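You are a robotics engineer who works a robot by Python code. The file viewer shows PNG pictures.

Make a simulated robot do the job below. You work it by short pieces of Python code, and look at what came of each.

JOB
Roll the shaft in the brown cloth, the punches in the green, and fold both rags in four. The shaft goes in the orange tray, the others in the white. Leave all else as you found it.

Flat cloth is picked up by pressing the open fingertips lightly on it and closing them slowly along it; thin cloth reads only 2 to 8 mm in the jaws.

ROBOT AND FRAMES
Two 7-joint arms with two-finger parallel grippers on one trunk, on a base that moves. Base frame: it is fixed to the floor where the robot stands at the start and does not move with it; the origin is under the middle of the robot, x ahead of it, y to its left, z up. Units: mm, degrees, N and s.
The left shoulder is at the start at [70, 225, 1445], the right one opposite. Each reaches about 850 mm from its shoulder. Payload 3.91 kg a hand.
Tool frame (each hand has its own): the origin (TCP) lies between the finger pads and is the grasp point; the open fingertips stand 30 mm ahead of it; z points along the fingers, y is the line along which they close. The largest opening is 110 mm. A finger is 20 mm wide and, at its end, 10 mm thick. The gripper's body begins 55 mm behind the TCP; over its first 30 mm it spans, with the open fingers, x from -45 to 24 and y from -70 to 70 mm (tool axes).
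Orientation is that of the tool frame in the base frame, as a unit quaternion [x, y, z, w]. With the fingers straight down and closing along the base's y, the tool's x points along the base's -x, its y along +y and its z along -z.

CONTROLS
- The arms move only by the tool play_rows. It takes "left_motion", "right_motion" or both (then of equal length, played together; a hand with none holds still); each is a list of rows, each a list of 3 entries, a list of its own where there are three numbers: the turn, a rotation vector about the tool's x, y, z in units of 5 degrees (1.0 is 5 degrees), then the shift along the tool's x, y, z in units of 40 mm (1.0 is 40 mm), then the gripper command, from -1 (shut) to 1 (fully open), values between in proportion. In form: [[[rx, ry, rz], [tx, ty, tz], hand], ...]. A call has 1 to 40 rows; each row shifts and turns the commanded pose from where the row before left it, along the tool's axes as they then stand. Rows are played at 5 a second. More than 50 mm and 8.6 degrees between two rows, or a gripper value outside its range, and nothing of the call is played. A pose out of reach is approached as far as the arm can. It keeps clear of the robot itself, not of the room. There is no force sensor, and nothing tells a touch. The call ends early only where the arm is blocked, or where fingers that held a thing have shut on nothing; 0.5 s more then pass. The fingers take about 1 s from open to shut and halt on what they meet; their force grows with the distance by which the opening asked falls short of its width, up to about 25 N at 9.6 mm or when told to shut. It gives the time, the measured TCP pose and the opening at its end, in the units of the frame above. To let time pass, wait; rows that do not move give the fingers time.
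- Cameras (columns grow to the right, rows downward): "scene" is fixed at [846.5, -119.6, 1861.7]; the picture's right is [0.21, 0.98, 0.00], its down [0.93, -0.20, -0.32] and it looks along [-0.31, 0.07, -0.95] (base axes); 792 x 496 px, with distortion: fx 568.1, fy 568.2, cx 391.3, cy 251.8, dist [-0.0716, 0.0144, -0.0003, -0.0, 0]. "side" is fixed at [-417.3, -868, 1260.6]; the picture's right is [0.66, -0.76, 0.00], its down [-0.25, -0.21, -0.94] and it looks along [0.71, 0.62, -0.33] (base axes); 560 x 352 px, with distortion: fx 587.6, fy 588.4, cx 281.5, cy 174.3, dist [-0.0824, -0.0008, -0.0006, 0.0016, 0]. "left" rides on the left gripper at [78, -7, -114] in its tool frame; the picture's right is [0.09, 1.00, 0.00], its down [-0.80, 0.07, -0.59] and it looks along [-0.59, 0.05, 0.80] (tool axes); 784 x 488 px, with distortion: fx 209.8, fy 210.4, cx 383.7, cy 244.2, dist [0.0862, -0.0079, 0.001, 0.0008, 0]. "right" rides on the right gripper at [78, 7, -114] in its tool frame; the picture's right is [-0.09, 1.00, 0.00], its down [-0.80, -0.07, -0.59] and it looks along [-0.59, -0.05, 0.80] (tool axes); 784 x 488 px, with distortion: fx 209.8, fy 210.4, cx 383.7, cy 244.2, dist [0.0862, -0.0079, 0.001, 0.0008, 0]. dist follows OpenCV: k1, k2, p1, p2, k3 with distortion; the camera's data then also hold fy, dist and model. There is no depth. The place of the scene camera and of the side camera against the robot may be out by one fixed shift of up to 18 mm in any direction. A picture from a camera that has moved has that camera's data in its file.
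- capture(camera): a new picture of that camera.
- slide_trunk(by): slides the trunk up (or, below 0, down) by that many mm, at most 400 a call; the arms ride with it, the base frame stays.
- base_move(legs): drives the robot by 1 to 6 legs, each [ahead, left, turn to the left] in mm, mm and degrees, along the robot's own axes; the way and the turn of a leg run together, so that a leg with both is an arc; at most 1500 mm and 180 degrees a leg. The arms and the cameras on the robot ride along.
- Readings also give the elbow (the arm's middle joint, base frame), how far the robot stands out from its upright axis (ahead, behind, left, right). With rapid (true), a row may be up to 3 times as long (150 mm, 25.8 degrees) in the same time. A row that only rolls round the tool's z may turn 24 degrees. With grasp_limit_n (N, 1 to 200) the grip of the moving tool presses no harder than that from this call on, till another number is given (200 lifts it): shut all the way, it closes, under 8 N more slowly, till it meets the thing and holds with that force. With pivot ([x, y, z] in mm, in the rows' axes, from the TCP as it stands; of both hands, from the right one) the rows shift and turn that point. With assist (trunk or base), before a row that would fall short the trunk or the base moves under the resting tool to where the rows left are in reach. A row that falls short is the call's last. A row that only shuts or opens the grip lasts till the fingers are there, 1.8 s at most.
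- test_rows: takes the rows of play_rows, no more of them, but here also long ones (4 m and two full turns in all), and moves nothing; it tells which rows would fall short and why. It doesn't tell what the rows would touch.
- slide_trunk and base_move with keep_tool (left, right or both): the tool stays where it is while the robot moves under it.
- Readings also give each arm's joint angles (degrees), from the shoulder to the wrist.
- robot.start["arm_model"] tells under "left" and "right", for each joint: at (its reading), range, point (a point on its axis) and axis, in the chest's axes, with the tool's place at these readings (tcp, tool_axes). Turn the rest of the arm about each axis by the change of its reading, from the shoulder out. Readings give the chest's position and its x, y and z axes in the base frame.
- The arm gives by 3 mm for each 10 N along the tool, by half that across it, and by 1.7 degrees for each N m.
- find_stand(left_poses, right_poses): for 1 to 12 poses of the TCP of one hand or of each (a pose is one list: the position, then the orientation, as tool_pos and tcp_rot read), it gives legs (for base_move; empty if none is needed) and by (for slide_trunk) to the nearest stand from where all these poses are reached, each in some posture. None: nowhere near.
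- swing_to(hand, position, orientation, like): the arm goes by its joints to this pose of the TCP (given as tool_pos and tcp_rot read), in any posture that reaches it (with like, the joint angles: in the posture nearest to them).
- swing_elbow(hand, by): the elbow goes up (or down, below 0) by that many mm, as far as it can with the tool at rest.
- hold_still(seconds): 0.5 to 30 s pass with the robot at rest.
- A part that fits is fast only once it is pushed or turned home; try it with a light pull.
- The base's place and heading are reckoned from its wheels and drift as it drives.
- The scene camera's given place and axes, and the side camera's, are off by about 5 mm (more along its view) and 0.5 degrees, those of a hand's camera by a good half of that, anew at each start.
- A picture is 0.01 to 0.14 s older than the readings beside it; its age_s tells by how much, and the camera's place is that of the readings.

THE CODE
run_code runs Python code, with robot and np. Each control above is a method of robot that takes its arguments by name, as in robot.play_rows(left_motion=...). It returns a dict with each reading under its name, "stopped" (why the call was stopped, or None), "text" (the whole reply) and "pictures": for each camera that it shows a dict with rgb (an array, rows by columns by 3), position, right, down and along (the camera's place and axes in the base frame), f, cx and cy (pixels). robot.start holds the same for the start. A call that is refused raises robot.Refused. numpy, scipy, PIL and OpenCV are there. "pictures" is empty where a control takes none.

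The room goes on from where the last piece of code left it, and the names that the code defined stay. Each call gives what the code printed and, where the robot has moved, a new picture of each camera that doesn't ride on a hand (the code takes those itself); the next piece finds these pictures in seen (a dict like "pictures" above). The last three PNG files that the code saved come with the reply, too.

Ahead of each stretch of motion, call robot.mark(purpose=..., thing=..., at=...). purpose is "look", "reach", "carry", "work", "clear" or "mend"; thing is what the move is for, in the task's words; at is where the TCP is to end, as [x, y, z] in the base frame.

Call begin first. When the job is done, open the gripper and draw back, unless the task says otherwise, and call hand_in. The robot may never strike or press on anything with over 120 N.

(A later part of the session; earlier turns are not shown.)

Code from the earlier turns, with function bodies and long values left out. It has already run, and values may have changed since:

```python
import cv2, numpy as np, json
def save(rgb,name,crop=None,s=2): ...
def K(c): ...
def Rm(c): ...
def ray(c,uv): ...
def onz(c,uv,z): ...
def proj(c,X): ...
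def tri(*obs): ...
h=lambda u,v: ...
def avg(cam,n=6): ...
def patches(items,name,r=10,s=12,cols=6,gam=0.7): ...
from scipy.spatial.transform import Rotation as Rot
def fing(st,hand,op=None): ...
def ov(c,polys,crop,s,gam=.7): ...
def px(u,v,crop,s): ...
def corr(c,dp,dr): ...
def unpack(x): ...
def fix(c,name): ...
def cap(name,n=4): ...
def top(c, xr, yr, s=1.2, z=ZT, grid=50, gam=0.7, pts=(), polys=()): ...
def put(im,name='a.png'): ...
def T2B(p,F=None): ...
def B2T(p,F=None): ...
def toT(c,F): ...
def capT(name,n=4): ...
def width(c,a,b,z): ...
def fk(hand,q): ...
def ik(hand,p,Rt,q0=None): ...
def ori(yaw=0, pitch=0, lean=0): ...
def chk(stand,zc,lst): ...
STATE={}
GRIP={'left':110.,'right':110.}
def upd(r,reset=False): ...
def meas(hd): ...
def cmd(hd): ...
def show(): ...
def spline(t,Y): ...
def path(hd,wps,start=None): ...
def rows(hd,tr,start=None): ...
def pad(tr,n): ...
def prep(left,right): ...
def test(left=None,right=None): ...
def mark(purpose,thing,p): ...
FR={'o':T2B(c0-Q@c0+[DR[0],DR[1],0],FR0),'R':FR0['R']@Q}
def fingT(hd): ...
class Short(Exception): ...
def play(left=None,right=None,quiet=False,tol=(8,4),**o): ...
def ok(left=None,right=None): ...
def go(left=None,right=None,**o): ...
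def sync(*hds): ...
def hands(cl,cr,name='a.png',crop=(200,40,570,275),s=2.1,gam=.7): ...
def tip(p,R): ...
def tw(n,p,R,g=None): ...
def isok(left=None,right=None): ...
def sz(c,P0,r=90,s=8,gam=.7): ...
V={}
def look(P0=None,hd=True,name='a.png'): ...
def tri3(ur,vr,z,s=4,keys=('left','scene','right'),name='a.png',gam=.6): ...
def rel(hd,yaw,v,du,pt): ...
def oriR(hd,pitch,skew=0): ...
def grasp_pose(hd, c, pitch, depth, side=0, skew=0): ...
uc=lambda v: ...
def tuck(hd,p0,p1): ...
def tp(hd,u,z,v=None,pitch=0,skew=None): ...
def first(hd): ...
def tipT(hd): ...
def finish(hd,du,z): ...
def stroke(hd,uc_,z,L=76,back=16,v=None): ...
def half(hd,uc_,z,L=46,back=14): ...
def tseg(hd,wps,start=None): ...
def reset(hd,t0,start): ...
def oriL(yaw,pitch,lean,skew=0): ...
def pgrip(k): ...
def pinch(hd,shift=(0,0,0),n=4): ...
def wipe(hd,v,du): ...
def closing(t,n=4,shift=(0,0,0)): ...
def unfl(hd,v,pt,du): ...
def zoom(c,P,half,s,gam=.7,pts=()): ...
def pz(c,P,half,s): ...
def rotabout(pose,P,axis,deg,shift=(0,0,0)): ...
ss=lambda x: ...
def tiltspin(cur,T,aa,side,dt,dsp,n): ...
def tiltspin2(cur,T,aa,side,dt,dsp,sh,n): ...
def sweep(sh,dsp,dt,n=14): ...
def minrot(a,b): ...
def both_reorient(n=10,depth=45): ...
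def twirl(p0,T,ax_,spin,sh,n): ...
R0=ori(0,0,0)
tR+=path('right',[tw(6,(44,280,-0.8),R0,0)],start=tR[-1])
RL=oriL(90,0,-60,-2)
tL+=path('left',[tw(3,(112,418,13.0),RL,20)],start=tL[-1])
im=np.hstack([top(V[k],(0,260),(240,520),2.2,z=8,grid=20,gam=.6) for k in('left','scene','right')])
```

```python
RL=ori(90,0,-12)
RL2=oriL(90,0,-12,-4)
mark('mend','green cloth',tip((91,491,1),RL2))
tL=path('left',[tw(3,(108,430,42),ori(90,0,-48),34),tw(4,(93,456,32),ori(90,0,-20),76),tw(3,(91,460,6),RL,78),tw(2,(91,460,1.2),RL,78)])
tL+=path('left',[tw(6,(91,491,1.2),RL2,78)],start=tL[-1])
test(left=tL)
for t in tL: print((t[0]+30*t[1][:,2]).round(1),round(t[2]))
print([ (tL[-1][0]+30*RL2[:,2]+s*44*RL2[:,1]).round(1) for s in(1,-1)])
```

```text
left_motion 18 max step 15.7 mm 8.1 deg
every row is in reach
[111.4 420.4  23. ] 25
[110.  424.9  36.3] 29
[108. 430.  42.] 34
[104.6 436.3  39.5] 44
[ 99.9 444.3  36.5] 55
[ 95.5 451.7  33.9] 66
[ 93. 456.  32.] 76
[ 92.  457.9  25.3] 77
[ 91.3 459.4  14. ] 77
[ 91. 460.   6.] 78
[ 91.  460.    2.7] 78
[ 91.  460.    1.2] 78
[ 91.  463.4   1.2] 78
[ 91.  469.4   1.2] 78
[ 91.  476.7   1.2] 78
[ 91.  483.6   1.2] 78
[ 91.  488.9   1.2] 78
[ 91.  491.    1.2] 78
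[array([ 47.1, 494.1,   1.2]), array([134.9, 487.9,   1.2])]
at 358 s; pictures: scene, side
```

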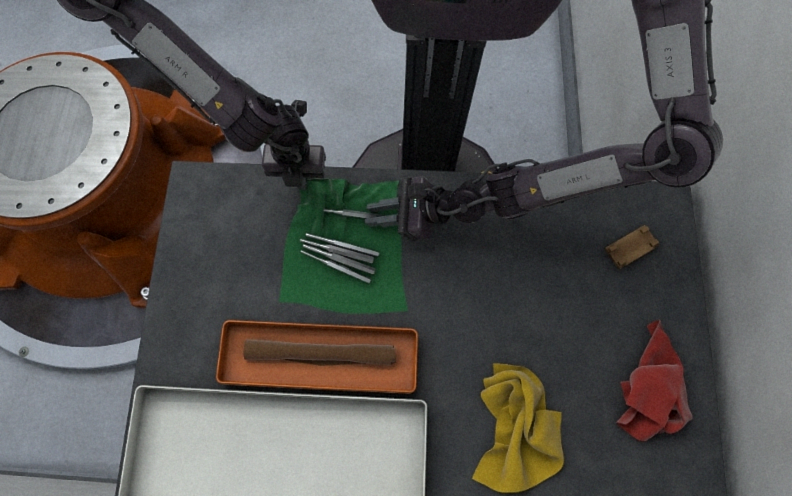

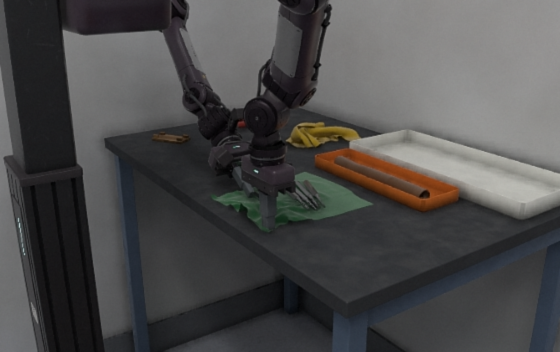

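```python
mark('mend','green cloth',tip((91,480,1.2),RL2))
tL=path('left',[tw(3,(108,427,42),ori(90,0,-48),34),tw(4,(93,445,32),ori(90,0,-20),76),tw(3,(91,448,6),RL,78),tw(2,(91,448,1.2),RL,78)])
tL+=path('left',[tw(6,(91,480,1.2),RL2,78)],start=tL[-1])
go(left=tL)
look((100,380,5))
im=np.hstack([top(V[k],(0,330),(240,540),2.0,z=8,grid=20,gam=.6) for k in('left','scene','right')]);put(im,'c.png')
```

```text
rows 18 took 3.9
t 361.8 stopped None chest z 1337.7
left [ 90.4 484.5  33.2] -cmd [-1.1 -1.7  2.7] [-0.3  0.   0.3] open 77.5 q [70, 4, -121, 97, -46, -23, -96] elb [174. 787. 424.]
right [ 45.6 279.9  31.8] -cmd [ 1.6 -0.1  2.6] [ 0.1 -0.2 -0. ] open 0.0 q [41, 75, -98, 122, -42, -36, 121] elb [-44.  50. 464.]
at 362 s; pictures: scene, side, a.png, c.png
```

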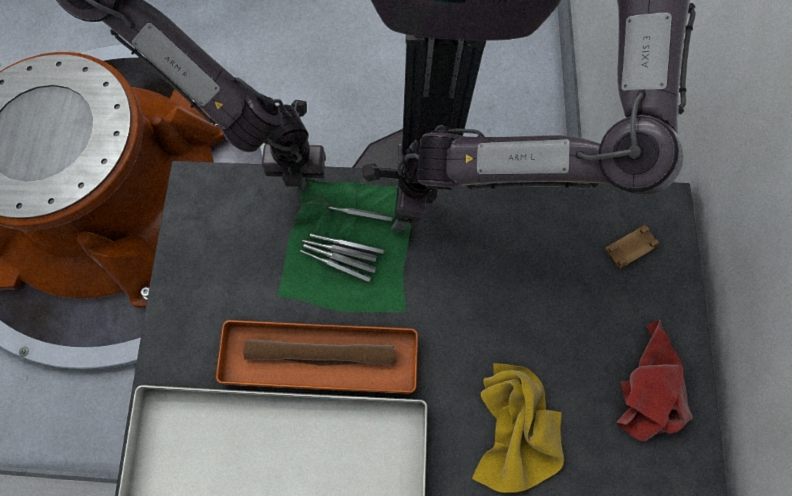

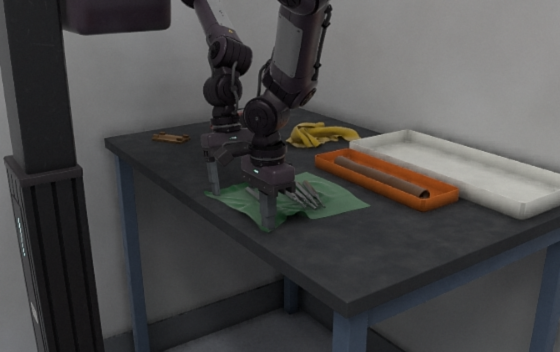

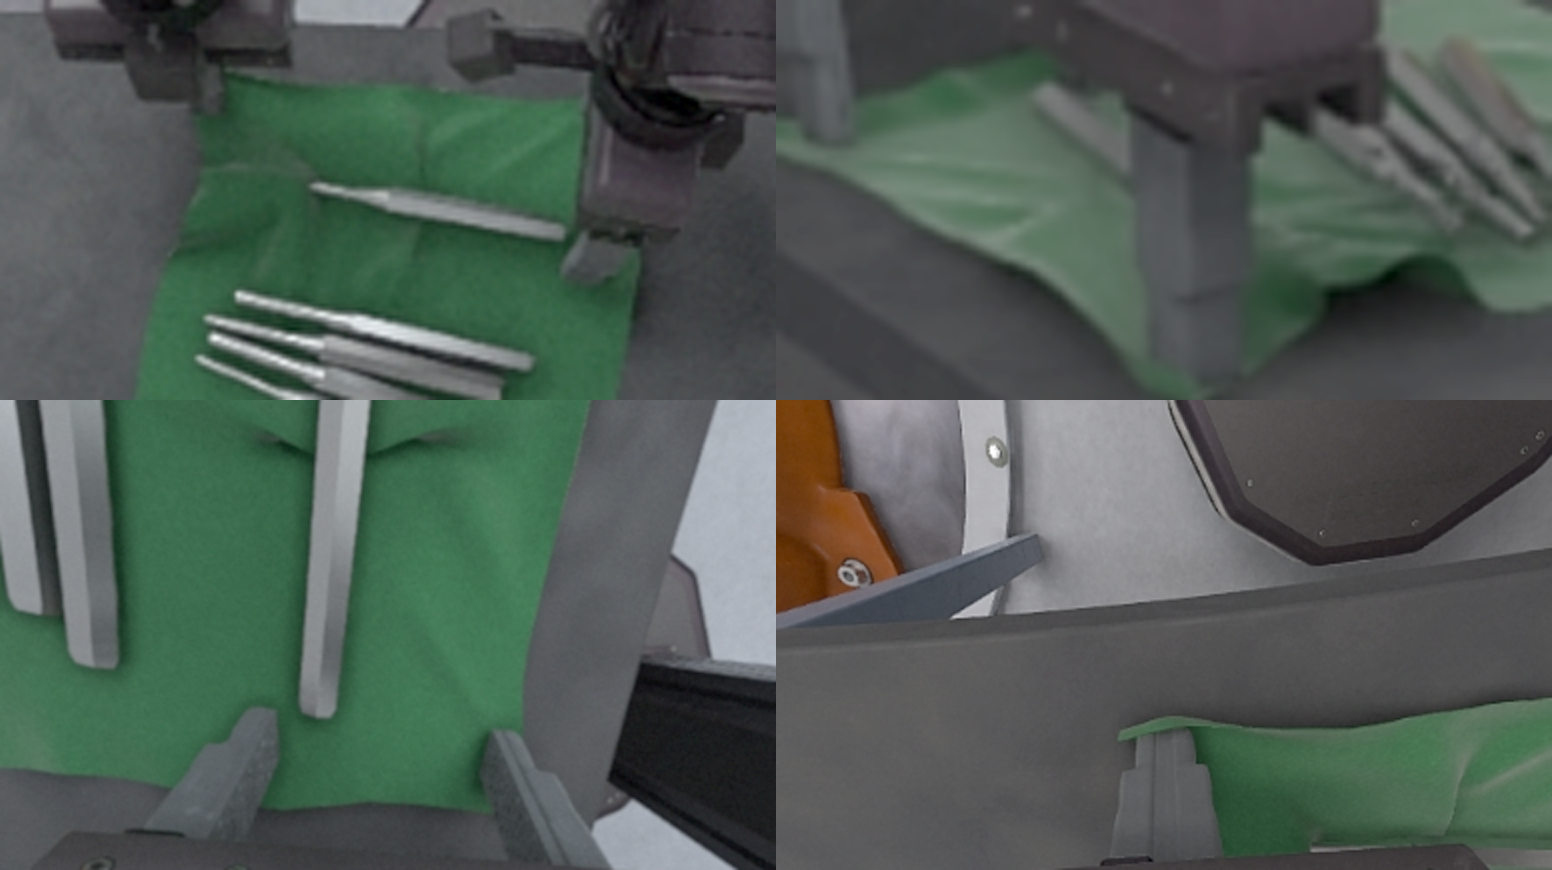

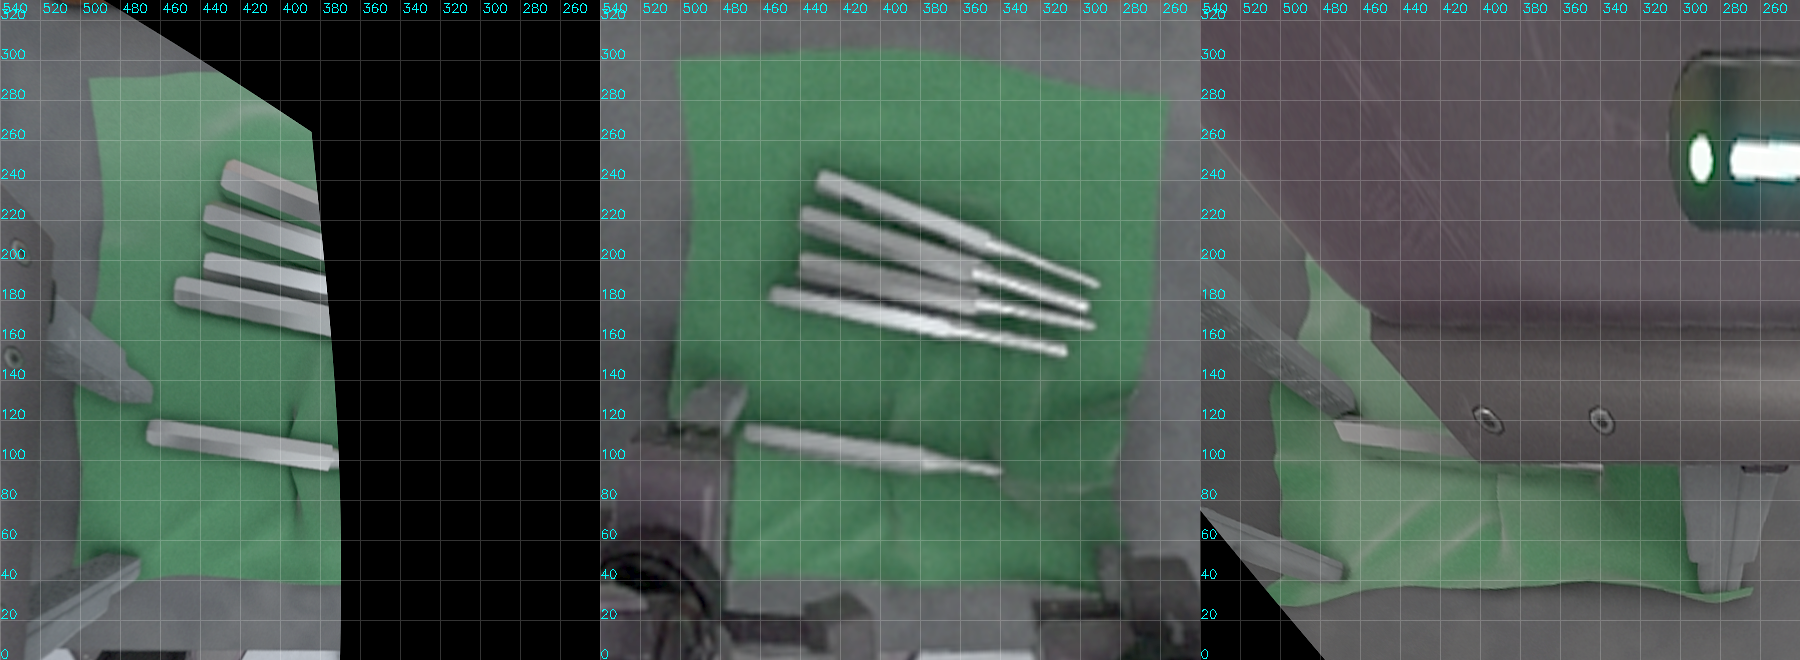

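```python
RL=oriL(-90,0,-12,-11.5)
RR=oriL(90,0,20,-19)
tL=path('left',[tw(2,(91,480,22),oriL(85,0,-12,-5),70),tw(5,(130,465,62),oriL(0,0,-12,-8),50),tw(6,(180,419,42),RL,36)])
tR=path('right',[tw(2,(46,280,22),ori(3,0,2),6),tw(5,(110,290,70),oriL(45,0,12,-10),25),tw(6,(180,310,70),RR,46)])
test(tL,tR)
```

```text
left_motion 13 max step 15.9 mm 21.6 deg
right_motion 13 max step 19.2 mm 8.1 deg
left hand would fall short: row 8, 9, 10, 11, 12, 13 (row 8: the arm would meet the robot's body; short by 4.0 mm and 7.0 degrees; another posture of the arm reaches the last pose; with assist the robot looks for a place from which the rows are in reach)
at 362 s; pictures: scene, side
```

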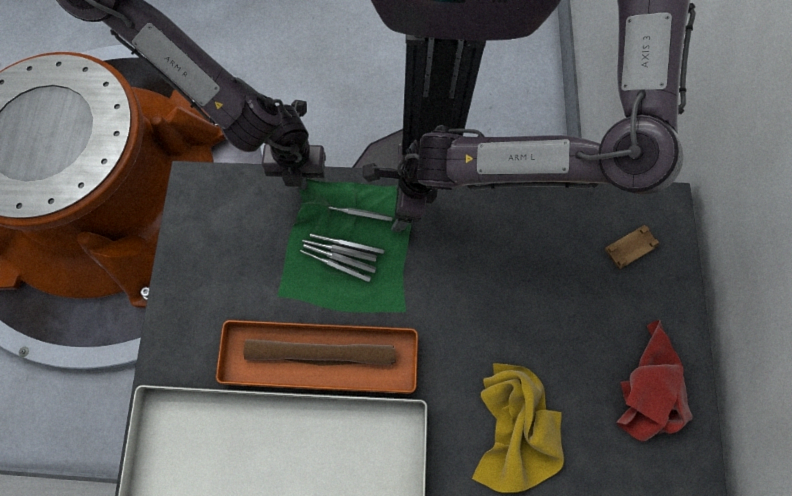

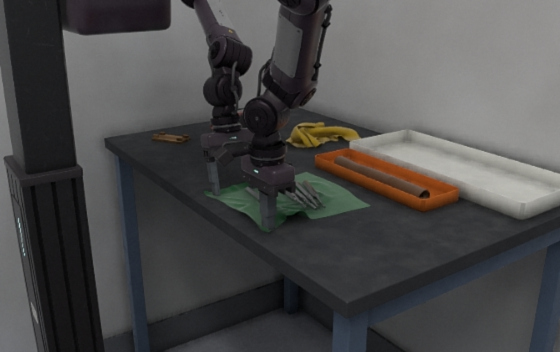

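```python
def ikT(hd,p,R,q0=None):
    C=np.array(STATE['chest axes']).T;c=np.array(STATE['chest position'])
    q,e,pts=ik(hd,C.T@(T2B(p)-c),C.T@FR['R']@R,q0)
    return q,e,np.array([B2T(C@x+c) for x in pts])
for P,R in[((180,419,60),RL),((184,419,5.6),RL),((121,440,18),oriL(-90,0,-12,-3)),((50,485,0),ori(-90,0,0)),((50,485,0),ori(0,0,0))]:
    q,e,pts=ikT('left',tip(P,R),R,[25,0,-20,80,10,-90,60]);print(P,q.round(),round(e,1),pts[3].round())
```

```text
(180, 419, 60) [  1. -15. -40.  87.   2. -91. -62.] 0.0 [-85. 697. 252.]
(184, 419, 5.6) [  3. -14. -37.  77. -14. -82. -50.] 0.0 [-73. 702. 251.]
(121, 440, 18) [ -7.  -5. -45.  93.  -3. -84. -46.] 0.0 [-128.  744.  242.]
(50, 485, 0) [ -4.   7. -61.  98.  -5. -90. -23.] 0.0 [-116.  804.  239.]
(50, 485, 0) [ -4.   7. -62.  98.  -1. -90.  64.] 0.0 [-116.  805.  239.]
at 362 s; pictures: none, as the robot has not moved
```

```python
def fkT(hd,q):
    C=np.array(STATE['chest axes']).T;c=np.array(STATE['chest position'])
    P_,Q,pts=fk(hd,q)
    return B2T(C@P_+c),FR['R'].T@C@Q,np.array([B2T(C@x+c) for x in pts])
Ra=ori(90,0,-12)
qa,e,_=ikT('left',tip((100,490,85),Ra),Ra,STATE['left_joint angles']);print(qa.round(),e)
qb,e,_=ikT('left',tip((178,425,70),RL),RL,[10,-10,-45,87,0,-85,-55]);print(qb.round(),e)
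for a in np.linspace(0,1,9):
    p,R,pts=fkT('left',qa+(qb-qa)*a);print((p+30*R[:,2]).round(),R[:,2].round(2),R[:,0].round(2),pts[3].round())
```

```text
[  86.    4. -121.  110.  -50.  -17.  -80.] 7.000967203814776e-05
[  0. -14. -40.  89.   2. -93. -63.] 0.000464263246279646
[100. 490.  85.] [ 0.   -0.21 -0.98] [-0.   -0.98  0.21] [193. 788. 507.]
[ 73. 375. 122.] [ 0.02 -0.48 -0.87] [ 0.16 -0.86  0.48] [183. 775. 455.]
[ 71. 288. 181.] [ 0.08 -0.68 -0.73] [ 0.39 -0.65  0.65] [163. 762. 406.]
[100. 238. 238.] [ 0.21 -0.77 -0.6 ] [ 0.64 -0.36  0.68] [135. 750. 362.]
[151. 227. 271.] [ 0.36 -0.75 -0.56] [ 0.83 -0.02  0.56] [100. 739. 324.]
[205. 250. 266.] [ 0.46 -0.64 -0.62] [0.89 0.32 0.33] [ 58. 728. 293.]
[239. 299. 221.] [ 0.44 -0.48 -0.76] [0.79 0.61 0.07] [ 12. 718. 270.]
[233. 361. 148.] [ 0.27 -0.32 -0.91] [ 0.53  0.83 -0.14] [-37. 709. 256.]
[178. 425.  70.] [-0.04 -0.2  -0.98] [ 0.2   0.96 -0.21] [-88. 700. 251.]
at 362 s; pictures: none, as the robot has not moved
```

```python
tL=path('left',[tw(2,(91,480,22),oriL(95,0,-12,-5),70),tw(5,(130,465,62),oriL(180,0,-12,-8),50),tw(6,(180,419,42),RL,36)])
test(tL,tR)
def chain(hd,poses,start=None):
    out=[]
    for n,P,R in poses:
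        out+=path(hd,[tw(n,P,R,30)],start=out[-1] if out else start)
    return out
t2=tL+chain('left',[(2,(184,419,5.6),RL),(2,(150,490,60),oriL(-90,0,-12,-3)),(2,(121,440,18),oriL(-90,0,-12,-3)),(3,(90,470,70),ori(-90,0,0)),(2,(50,485,0),ori(-90,0,0)),(4,(110,485,60),ori(-90,-25,0)),(4,(160,485,20),ori(-90,-45,0)),(4,(285,485,0),ori(-90,0,0)),(4,(60,485,20),ori(-90,45,0))],start=tL[-1])
test(t2)
```

```text
left_motion 13 max step 15.9 mm 20.6 deg
right_motion 13 max step 19.2 mm 8.1 deg
every row is in reach
left_motion 40 max step 83.6 mm 20.6 deg
left hand would fall short: row 31, 32, 33, 34, 39, 40 (row 31: the arm would meet the robot's body; short by 16.0 mm and 4.0 degrees; another posture of the arm reaches the last pose; with assist the robot looks for a place from which the rows are in reach)
at 362 s; pictures: scene, side
```

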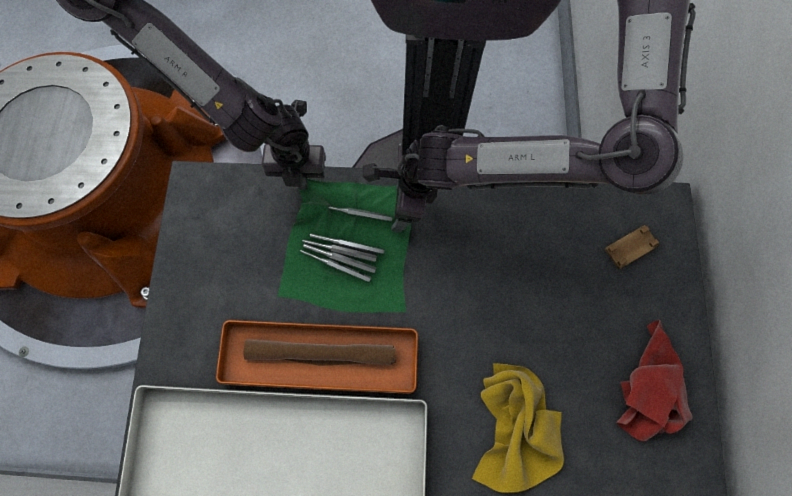

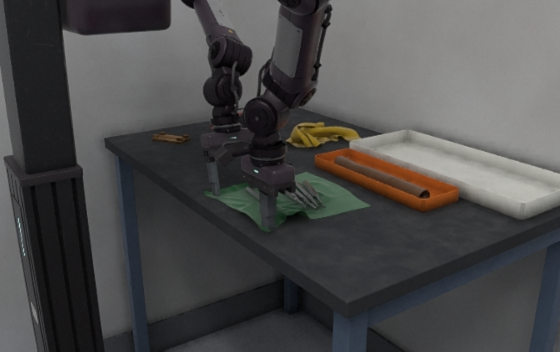

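```python
def rollto(t,R0,R1,sgn,k_tilt=2):
    """re-orient traj t from R0 to R1: pure roll about the tool's z in the middle rows, the small tilt in the last rows"""
    n=len(t);Q=minrot(R0[:,2],R1[:,2]);Q=Q if isinstance(Q,np.ndarray) else Q.as_matrix()
    D=(Q@R0).T@R1;a=np.degrees(np.arctan2(D[1,0],D[0,0]))
    if sgn and np.sign(a)!=sgn: a+=360*sgn
    w=np.minimum(np.minimum(np.arange(1,n+1)**1.3,np.arange(n,0,-1)**1.3),5.0);w[-k_tilt:]=np.minimum(w[-k_tilt:],1.3)
    c=np.cumsum(w)/w.sum()*a;rv=Rot.from_matrix(Q).as_rotvec();out=[]
    for i in range(n):
        f=max(0,(i+1-(n-k_tilt))/k_tilt)
        R=Rot.from_rotvec(rv*f).as_matrix()@R0@Rot.from_euler('z',c[i],degrees=True).as_matrix()
        out.append((t[i][0],R,t[i][2]))
    return out
Rc=cmd('left')[1]
tL=path('left',[tw(2,(91,480,22),Rc,70),tw(6,(130,465,62),Rc,50),(6,tip((180,419,42),RL),Rc,36)])
tL=rollto(tL,Rc,RL,-1)
print(np.round([r[0] for r in rows('left',tL)],2)*5)
tR=path('right',[tw(2,(46,280,22),ori(3,0,2),6),tw(6,(110,290,70),oriL(45,0,12,-10),25),tw(6,(180,310,70),RR,46)])
test(tL,tR)
```

```text
[[  0.    -0.    -3.2 ]
 [  0.     0.    -7.85]
 [  0.    -0.   -13.3 ]
 [  0.     0.   -15.95]
 [  0.     0.   -15.95]
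 [  0.    -0.   -15.95]
 [  0.     0.   -15.95]
 [ -0.     0.   -15.95]
 [ -0.     0.   -15.95]
 [ -0.    -0.   -15.95]
 [  0.     0.   -15.95]
 [ -0.    -0.   -13.3 ]
 [  0.75  -0.1   -4.15]
 [  0.8   -0.05  -3.2 ]]
left_motion 14 max step 16.1 mm 16.0 deg
right_motion 14 max step 15.7 mm 8.2 deg
every row is in reach
at 362 s; pictures: scene, side
```

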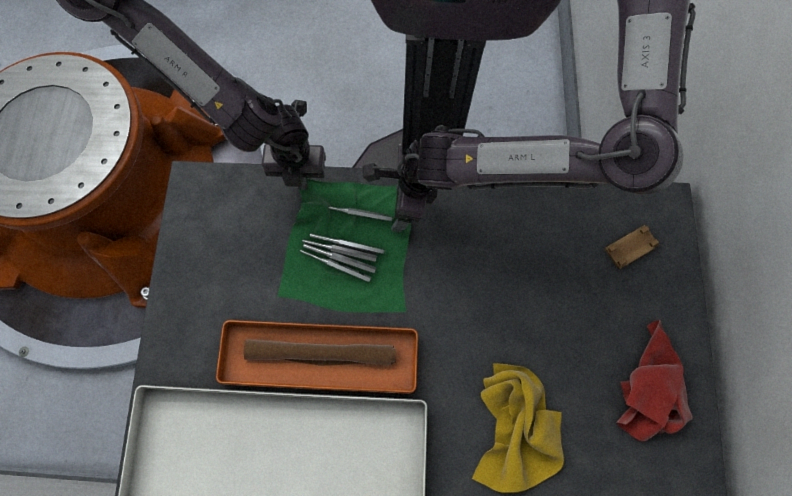

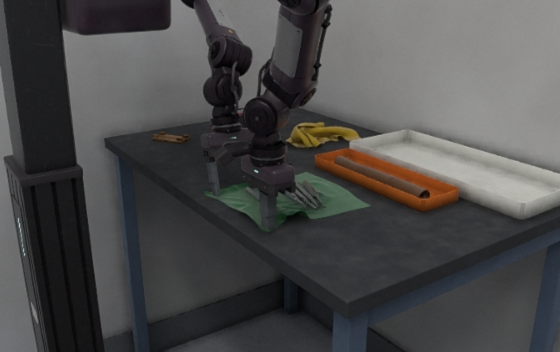

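```python
mark('reach','punches',tip((180,419,42),RL))
try:
    go(tL,tR)
except robot.Refused as e:
    print('refused',e)
look((170,380,5))
im=np.hstack([top(V[k],(20,330),(240,540),2.0,z=8.7,grid=20,gam=.6) for k in('left','scene','right')]);put(im,'c.png')
```

```text
refused row 3 steps farther than a row can; nothing moved
at 362 s; pictures: scene, side, a.png, c.png
```

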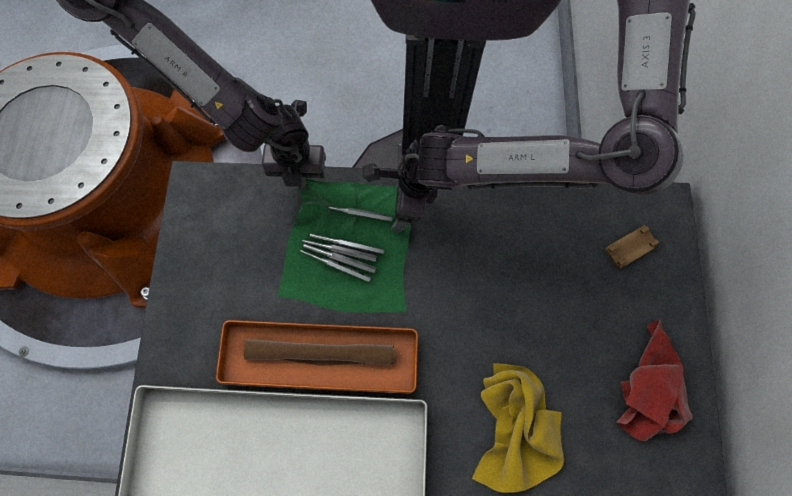

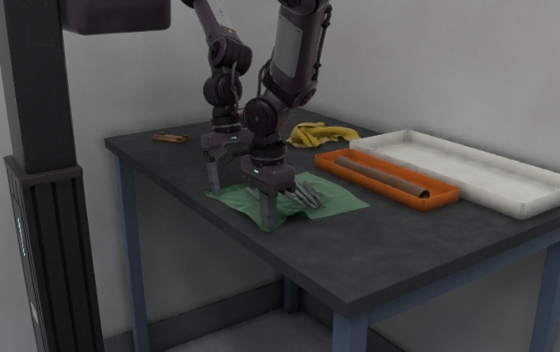

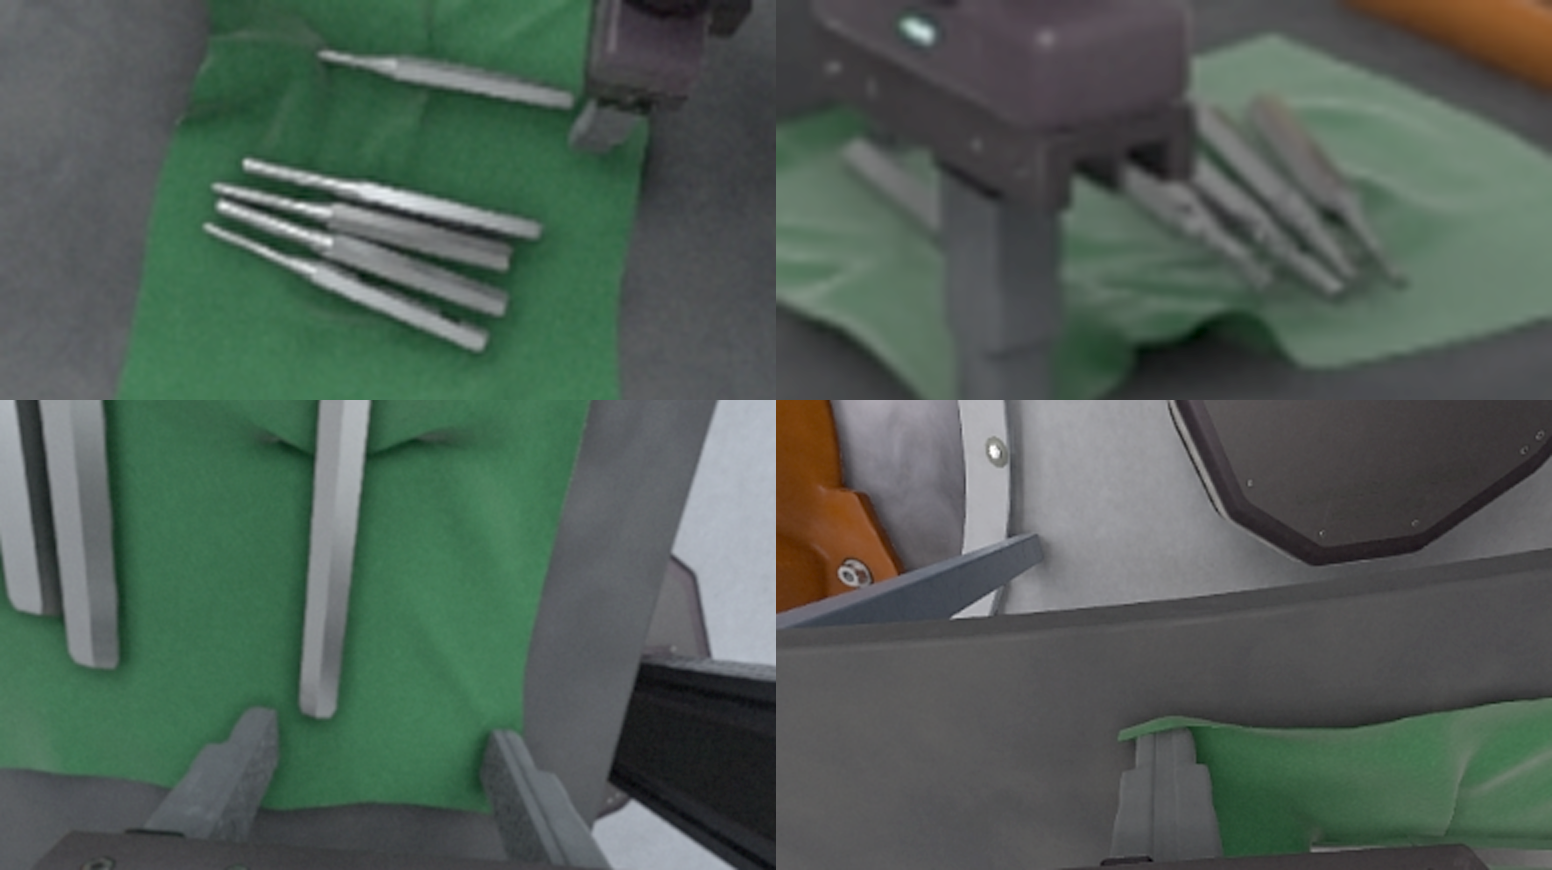

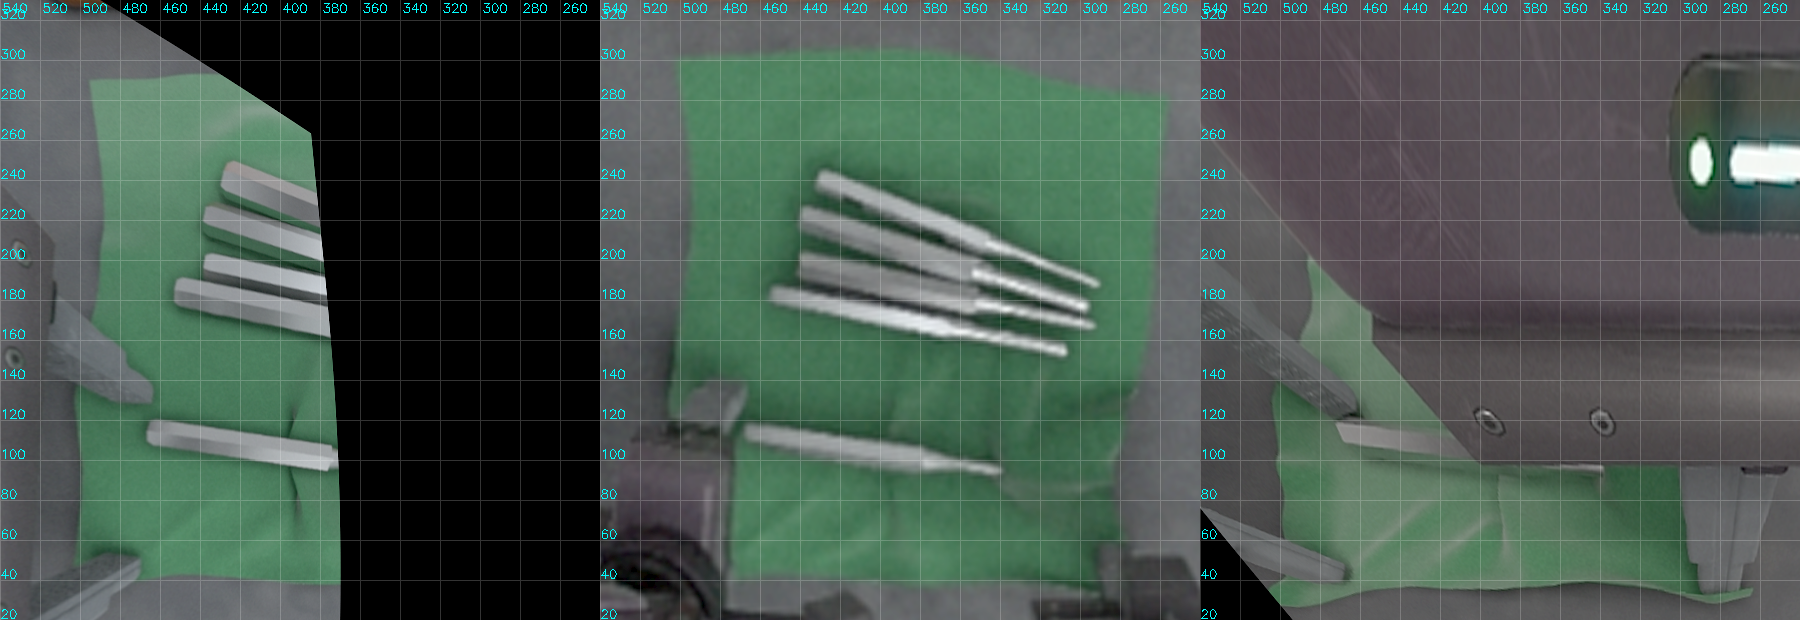

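```python
mark('reach','punches',tip((180,419,42),RL))
go(tL,tR,rapid=True)
look((170,380,5))
im=np.hstack([top(V[k],(20,330),(240,540),2.0,z=8.7,grid=20,gam=.6) for k in('left','scene','right')]);put(im,'c.png')
```

```text
rows 14 took 3.6
t 365.4 stopped None chest z 1337.6
left [179.8 424.9  71.3] -cmd [-1.4 -0.2 -0. ] [0.2 0.1 0. ] open 35.6 q [50, 0, -82, 74, -73, -34, 50] elb [126. 763. 346.]
right [176.8 299.6  98.6] -cmd [ 0.1 -0.7  0.4] [0.1 0.1 0.2] open 46.5 q [51, 78, -88, 116, -44, -9, 46] elb [-41.  46. 487.]
at 365 s; pictures: scene, side, a.png, c.png
```

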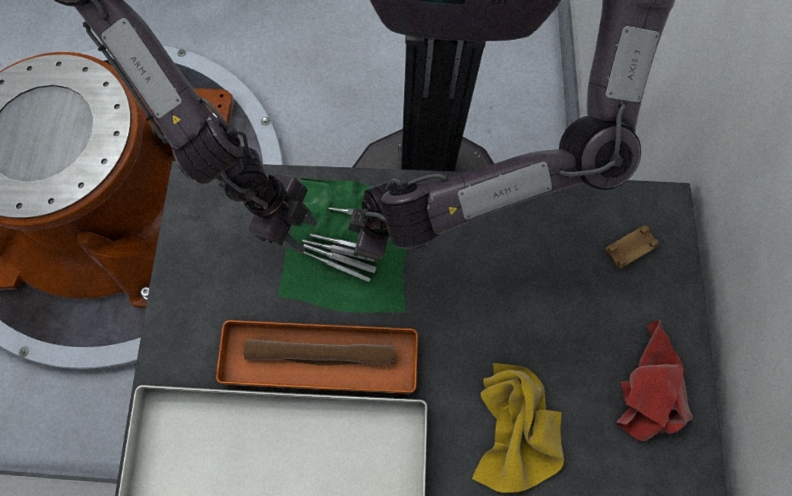

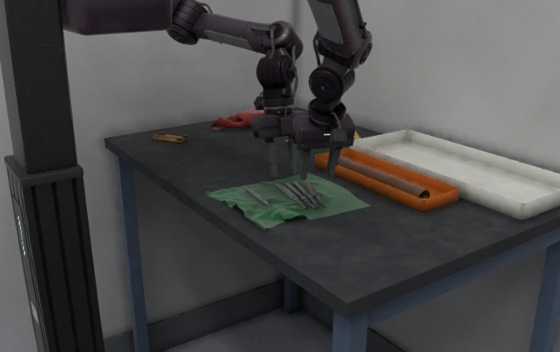

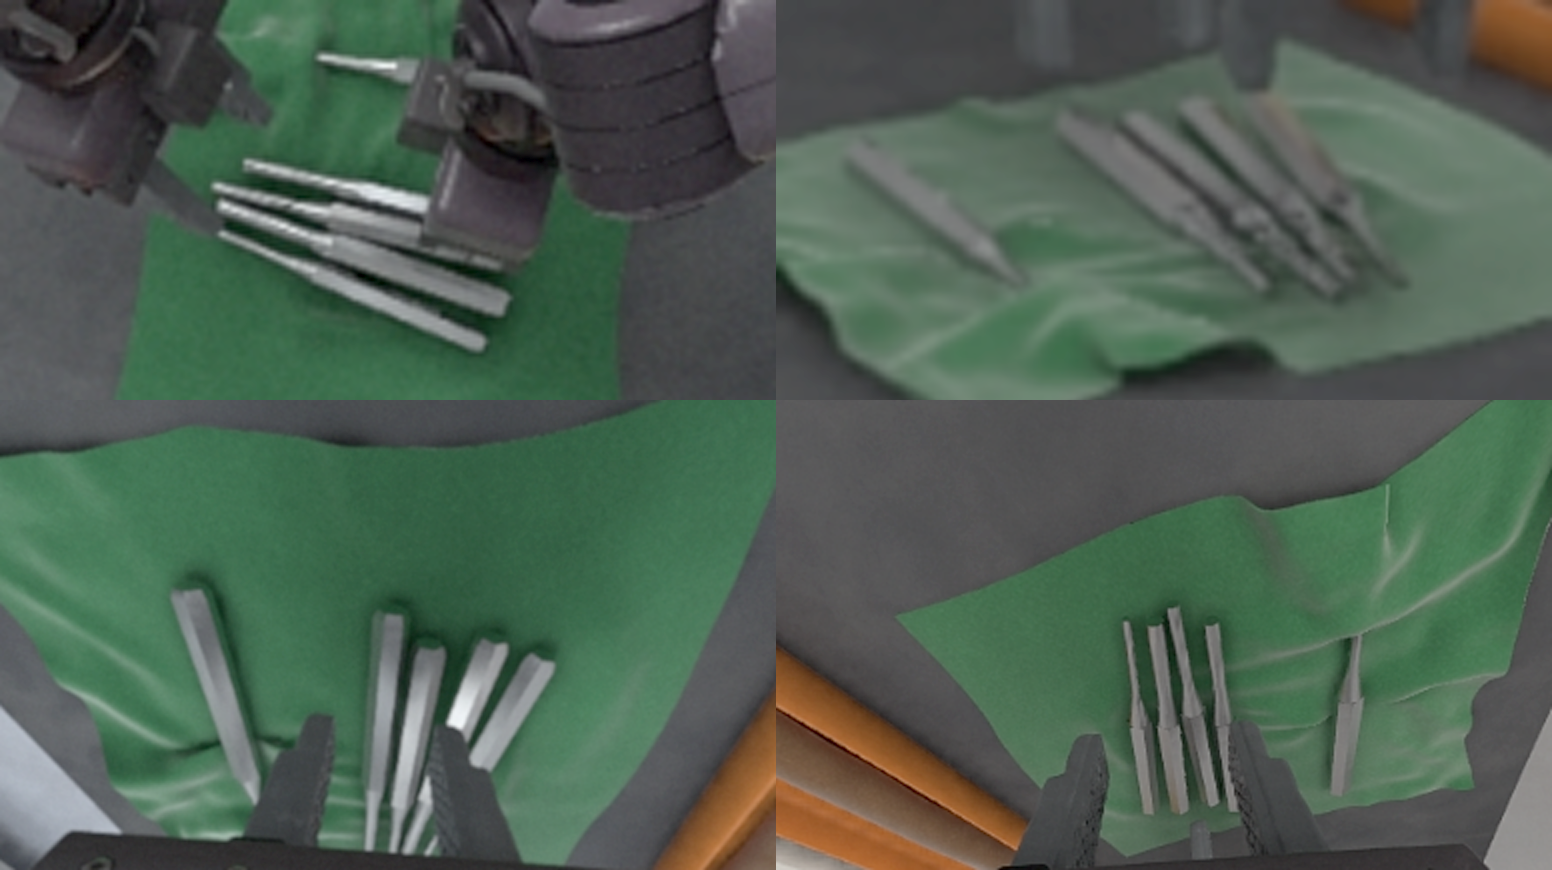

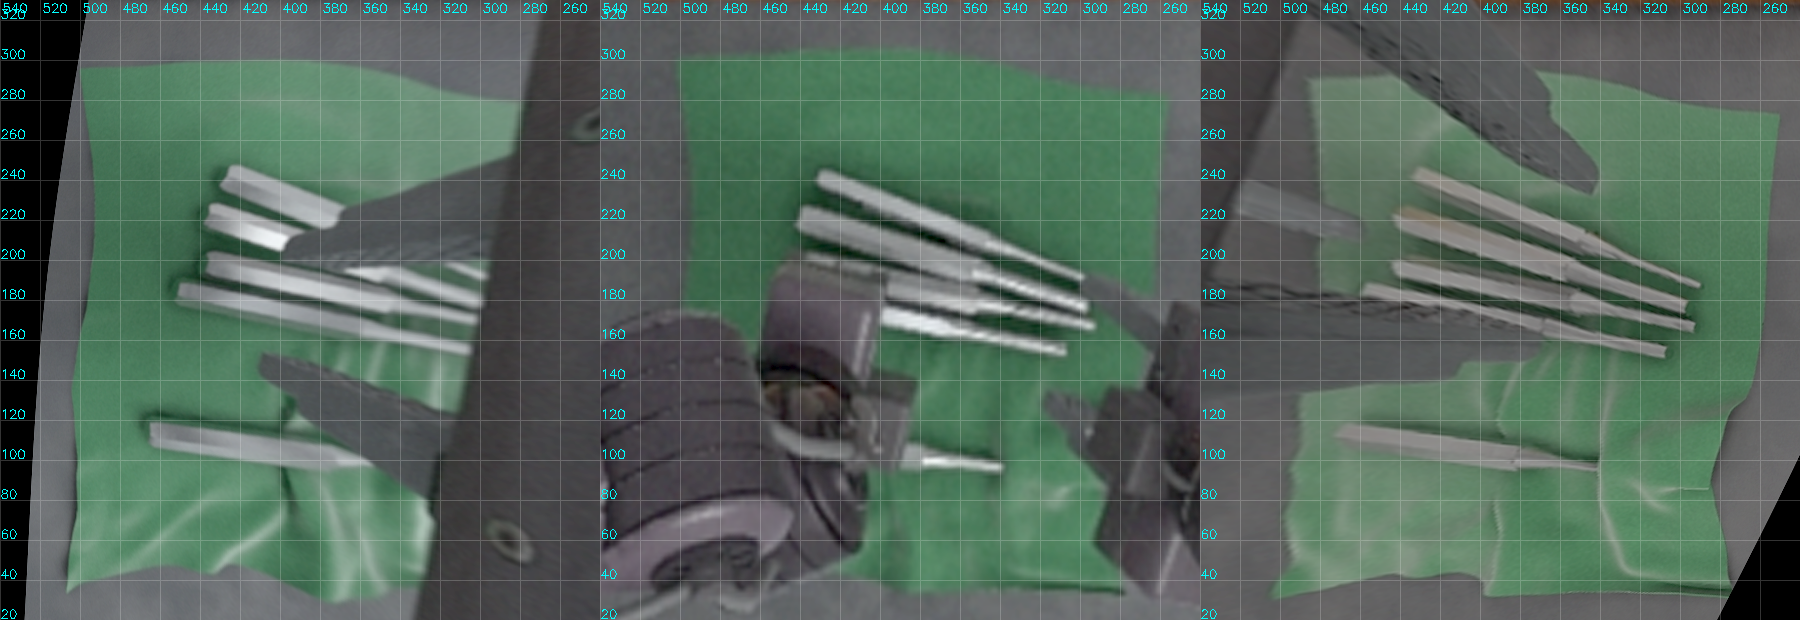

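```python
mark('reach','punches',tip((187,420.5,5.6),RL))
tL=path('left',[tw(3,(183,421.6,19),RL,36),tw(4,(183,421.6,5.6),RL,36)])
p,R,g=tL[-1]
tL+=[(p+np.array([4,-1,0])*(i+1)/4,R,[31,26,15,0][i]) for i in range(4)]
go(left=tL)
look((170,380,5))
```

```text
rows 11 took 2.7
t 368.1 stopped None chest z 1337.7
left [187.4 427.3  35.1] -cmd [-0.9  0.6  0.2] [0.1 0.3 0. ] open 26.9 q [48, -1, -84, 68, -66, -32, 44] elb [120. 761. 339.]
right [176.9 299.6  98.5] -cmd [ 0.2 -0.7  0.3] [0.1 0.1 0.1] open 46.5 q [51, 78, -88, 116, -44, -9, 46] elb [-41.  47. 486.]
at 370 s; pictures: scene, side, a.png
```

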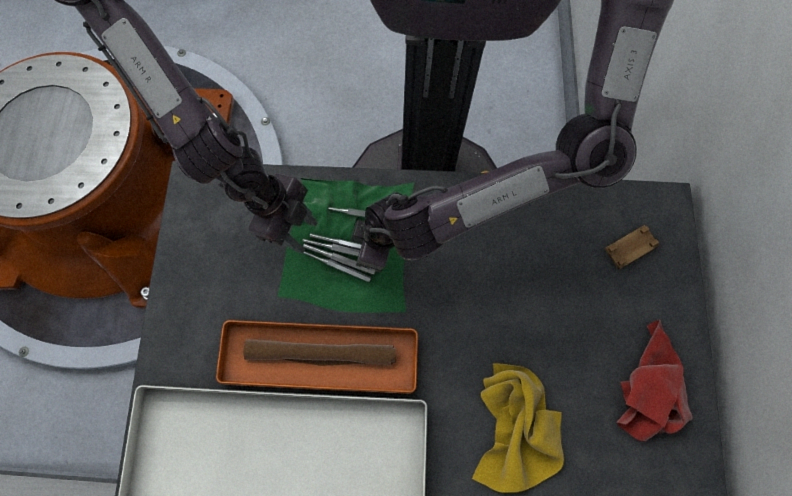

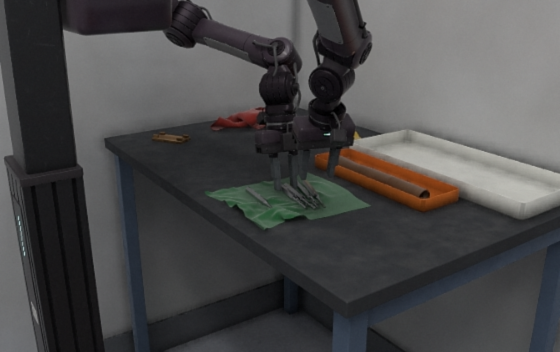

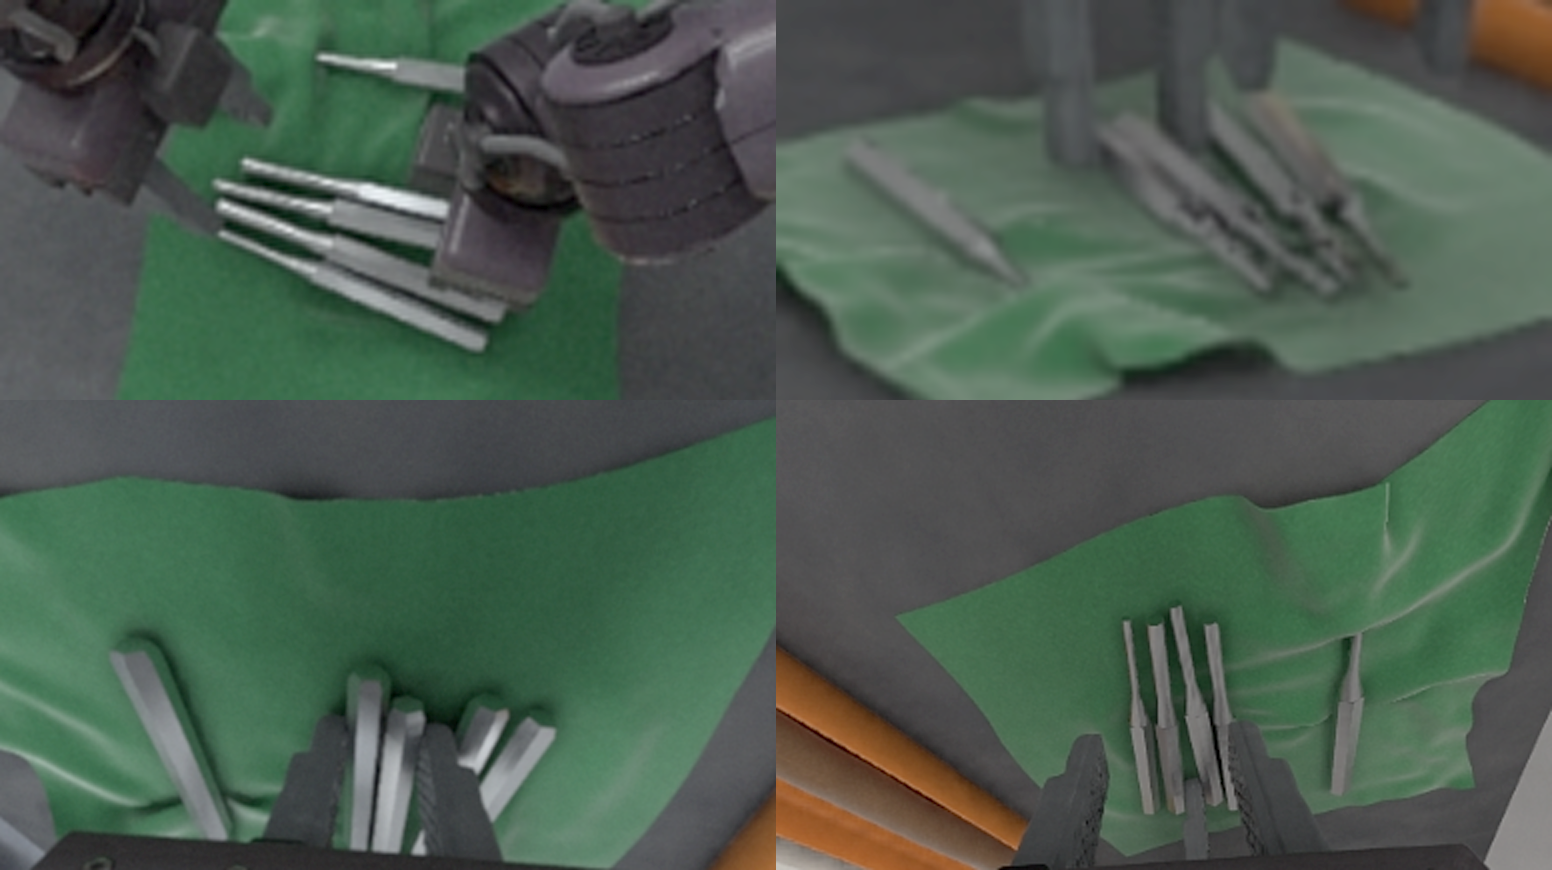

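```python
RL3=oriL(-90,0,-12,-4)
RR=oriL(90,0,30,-20)
mark('carry','punches',tip((132,555,48),RL3))
tL=path('left',[tw(3,(187,422,26),RL,0),tw(4,(165,480,46),oriL(-90,0,-12,-8),0),tw(4,(132,555,48),RL3,0)])
tR=path('right',[tw(4,(182,312,70),oriL(90,0,22,-19),46),tw(7,(210,376,34),RR,42)])
go(tL,tR)
look((170,380,5))
im=np.hstack([top(V[k],(60,270),(280,490),3.0,z=8.7,grid=20,gam=.6) for k in('left','scene','right')]);put(im,'c.png')
```

```text
rows 11 took 5.3
t 373.4 stopped None chest z 1337.4
left [131.5 561.5  77. ] -cmd [-1.   0.3 -0.3] [ 0.2  0.1 -0.1] open 26.9 q [46, 27, -83, 106, -72, -36, 62] elb [ 96. 905. 348.]
right [205.4 361.4  59.7] -cmd [ 0.5 -0.5 -0.3] [-0.  -0.2  0.4] open 43.5 q [49, 68, -93, 108, -30, -6, 45] elb [ -6.  65. 450.]
at 376 s; pictures: scene, side, a.png, c.png
```

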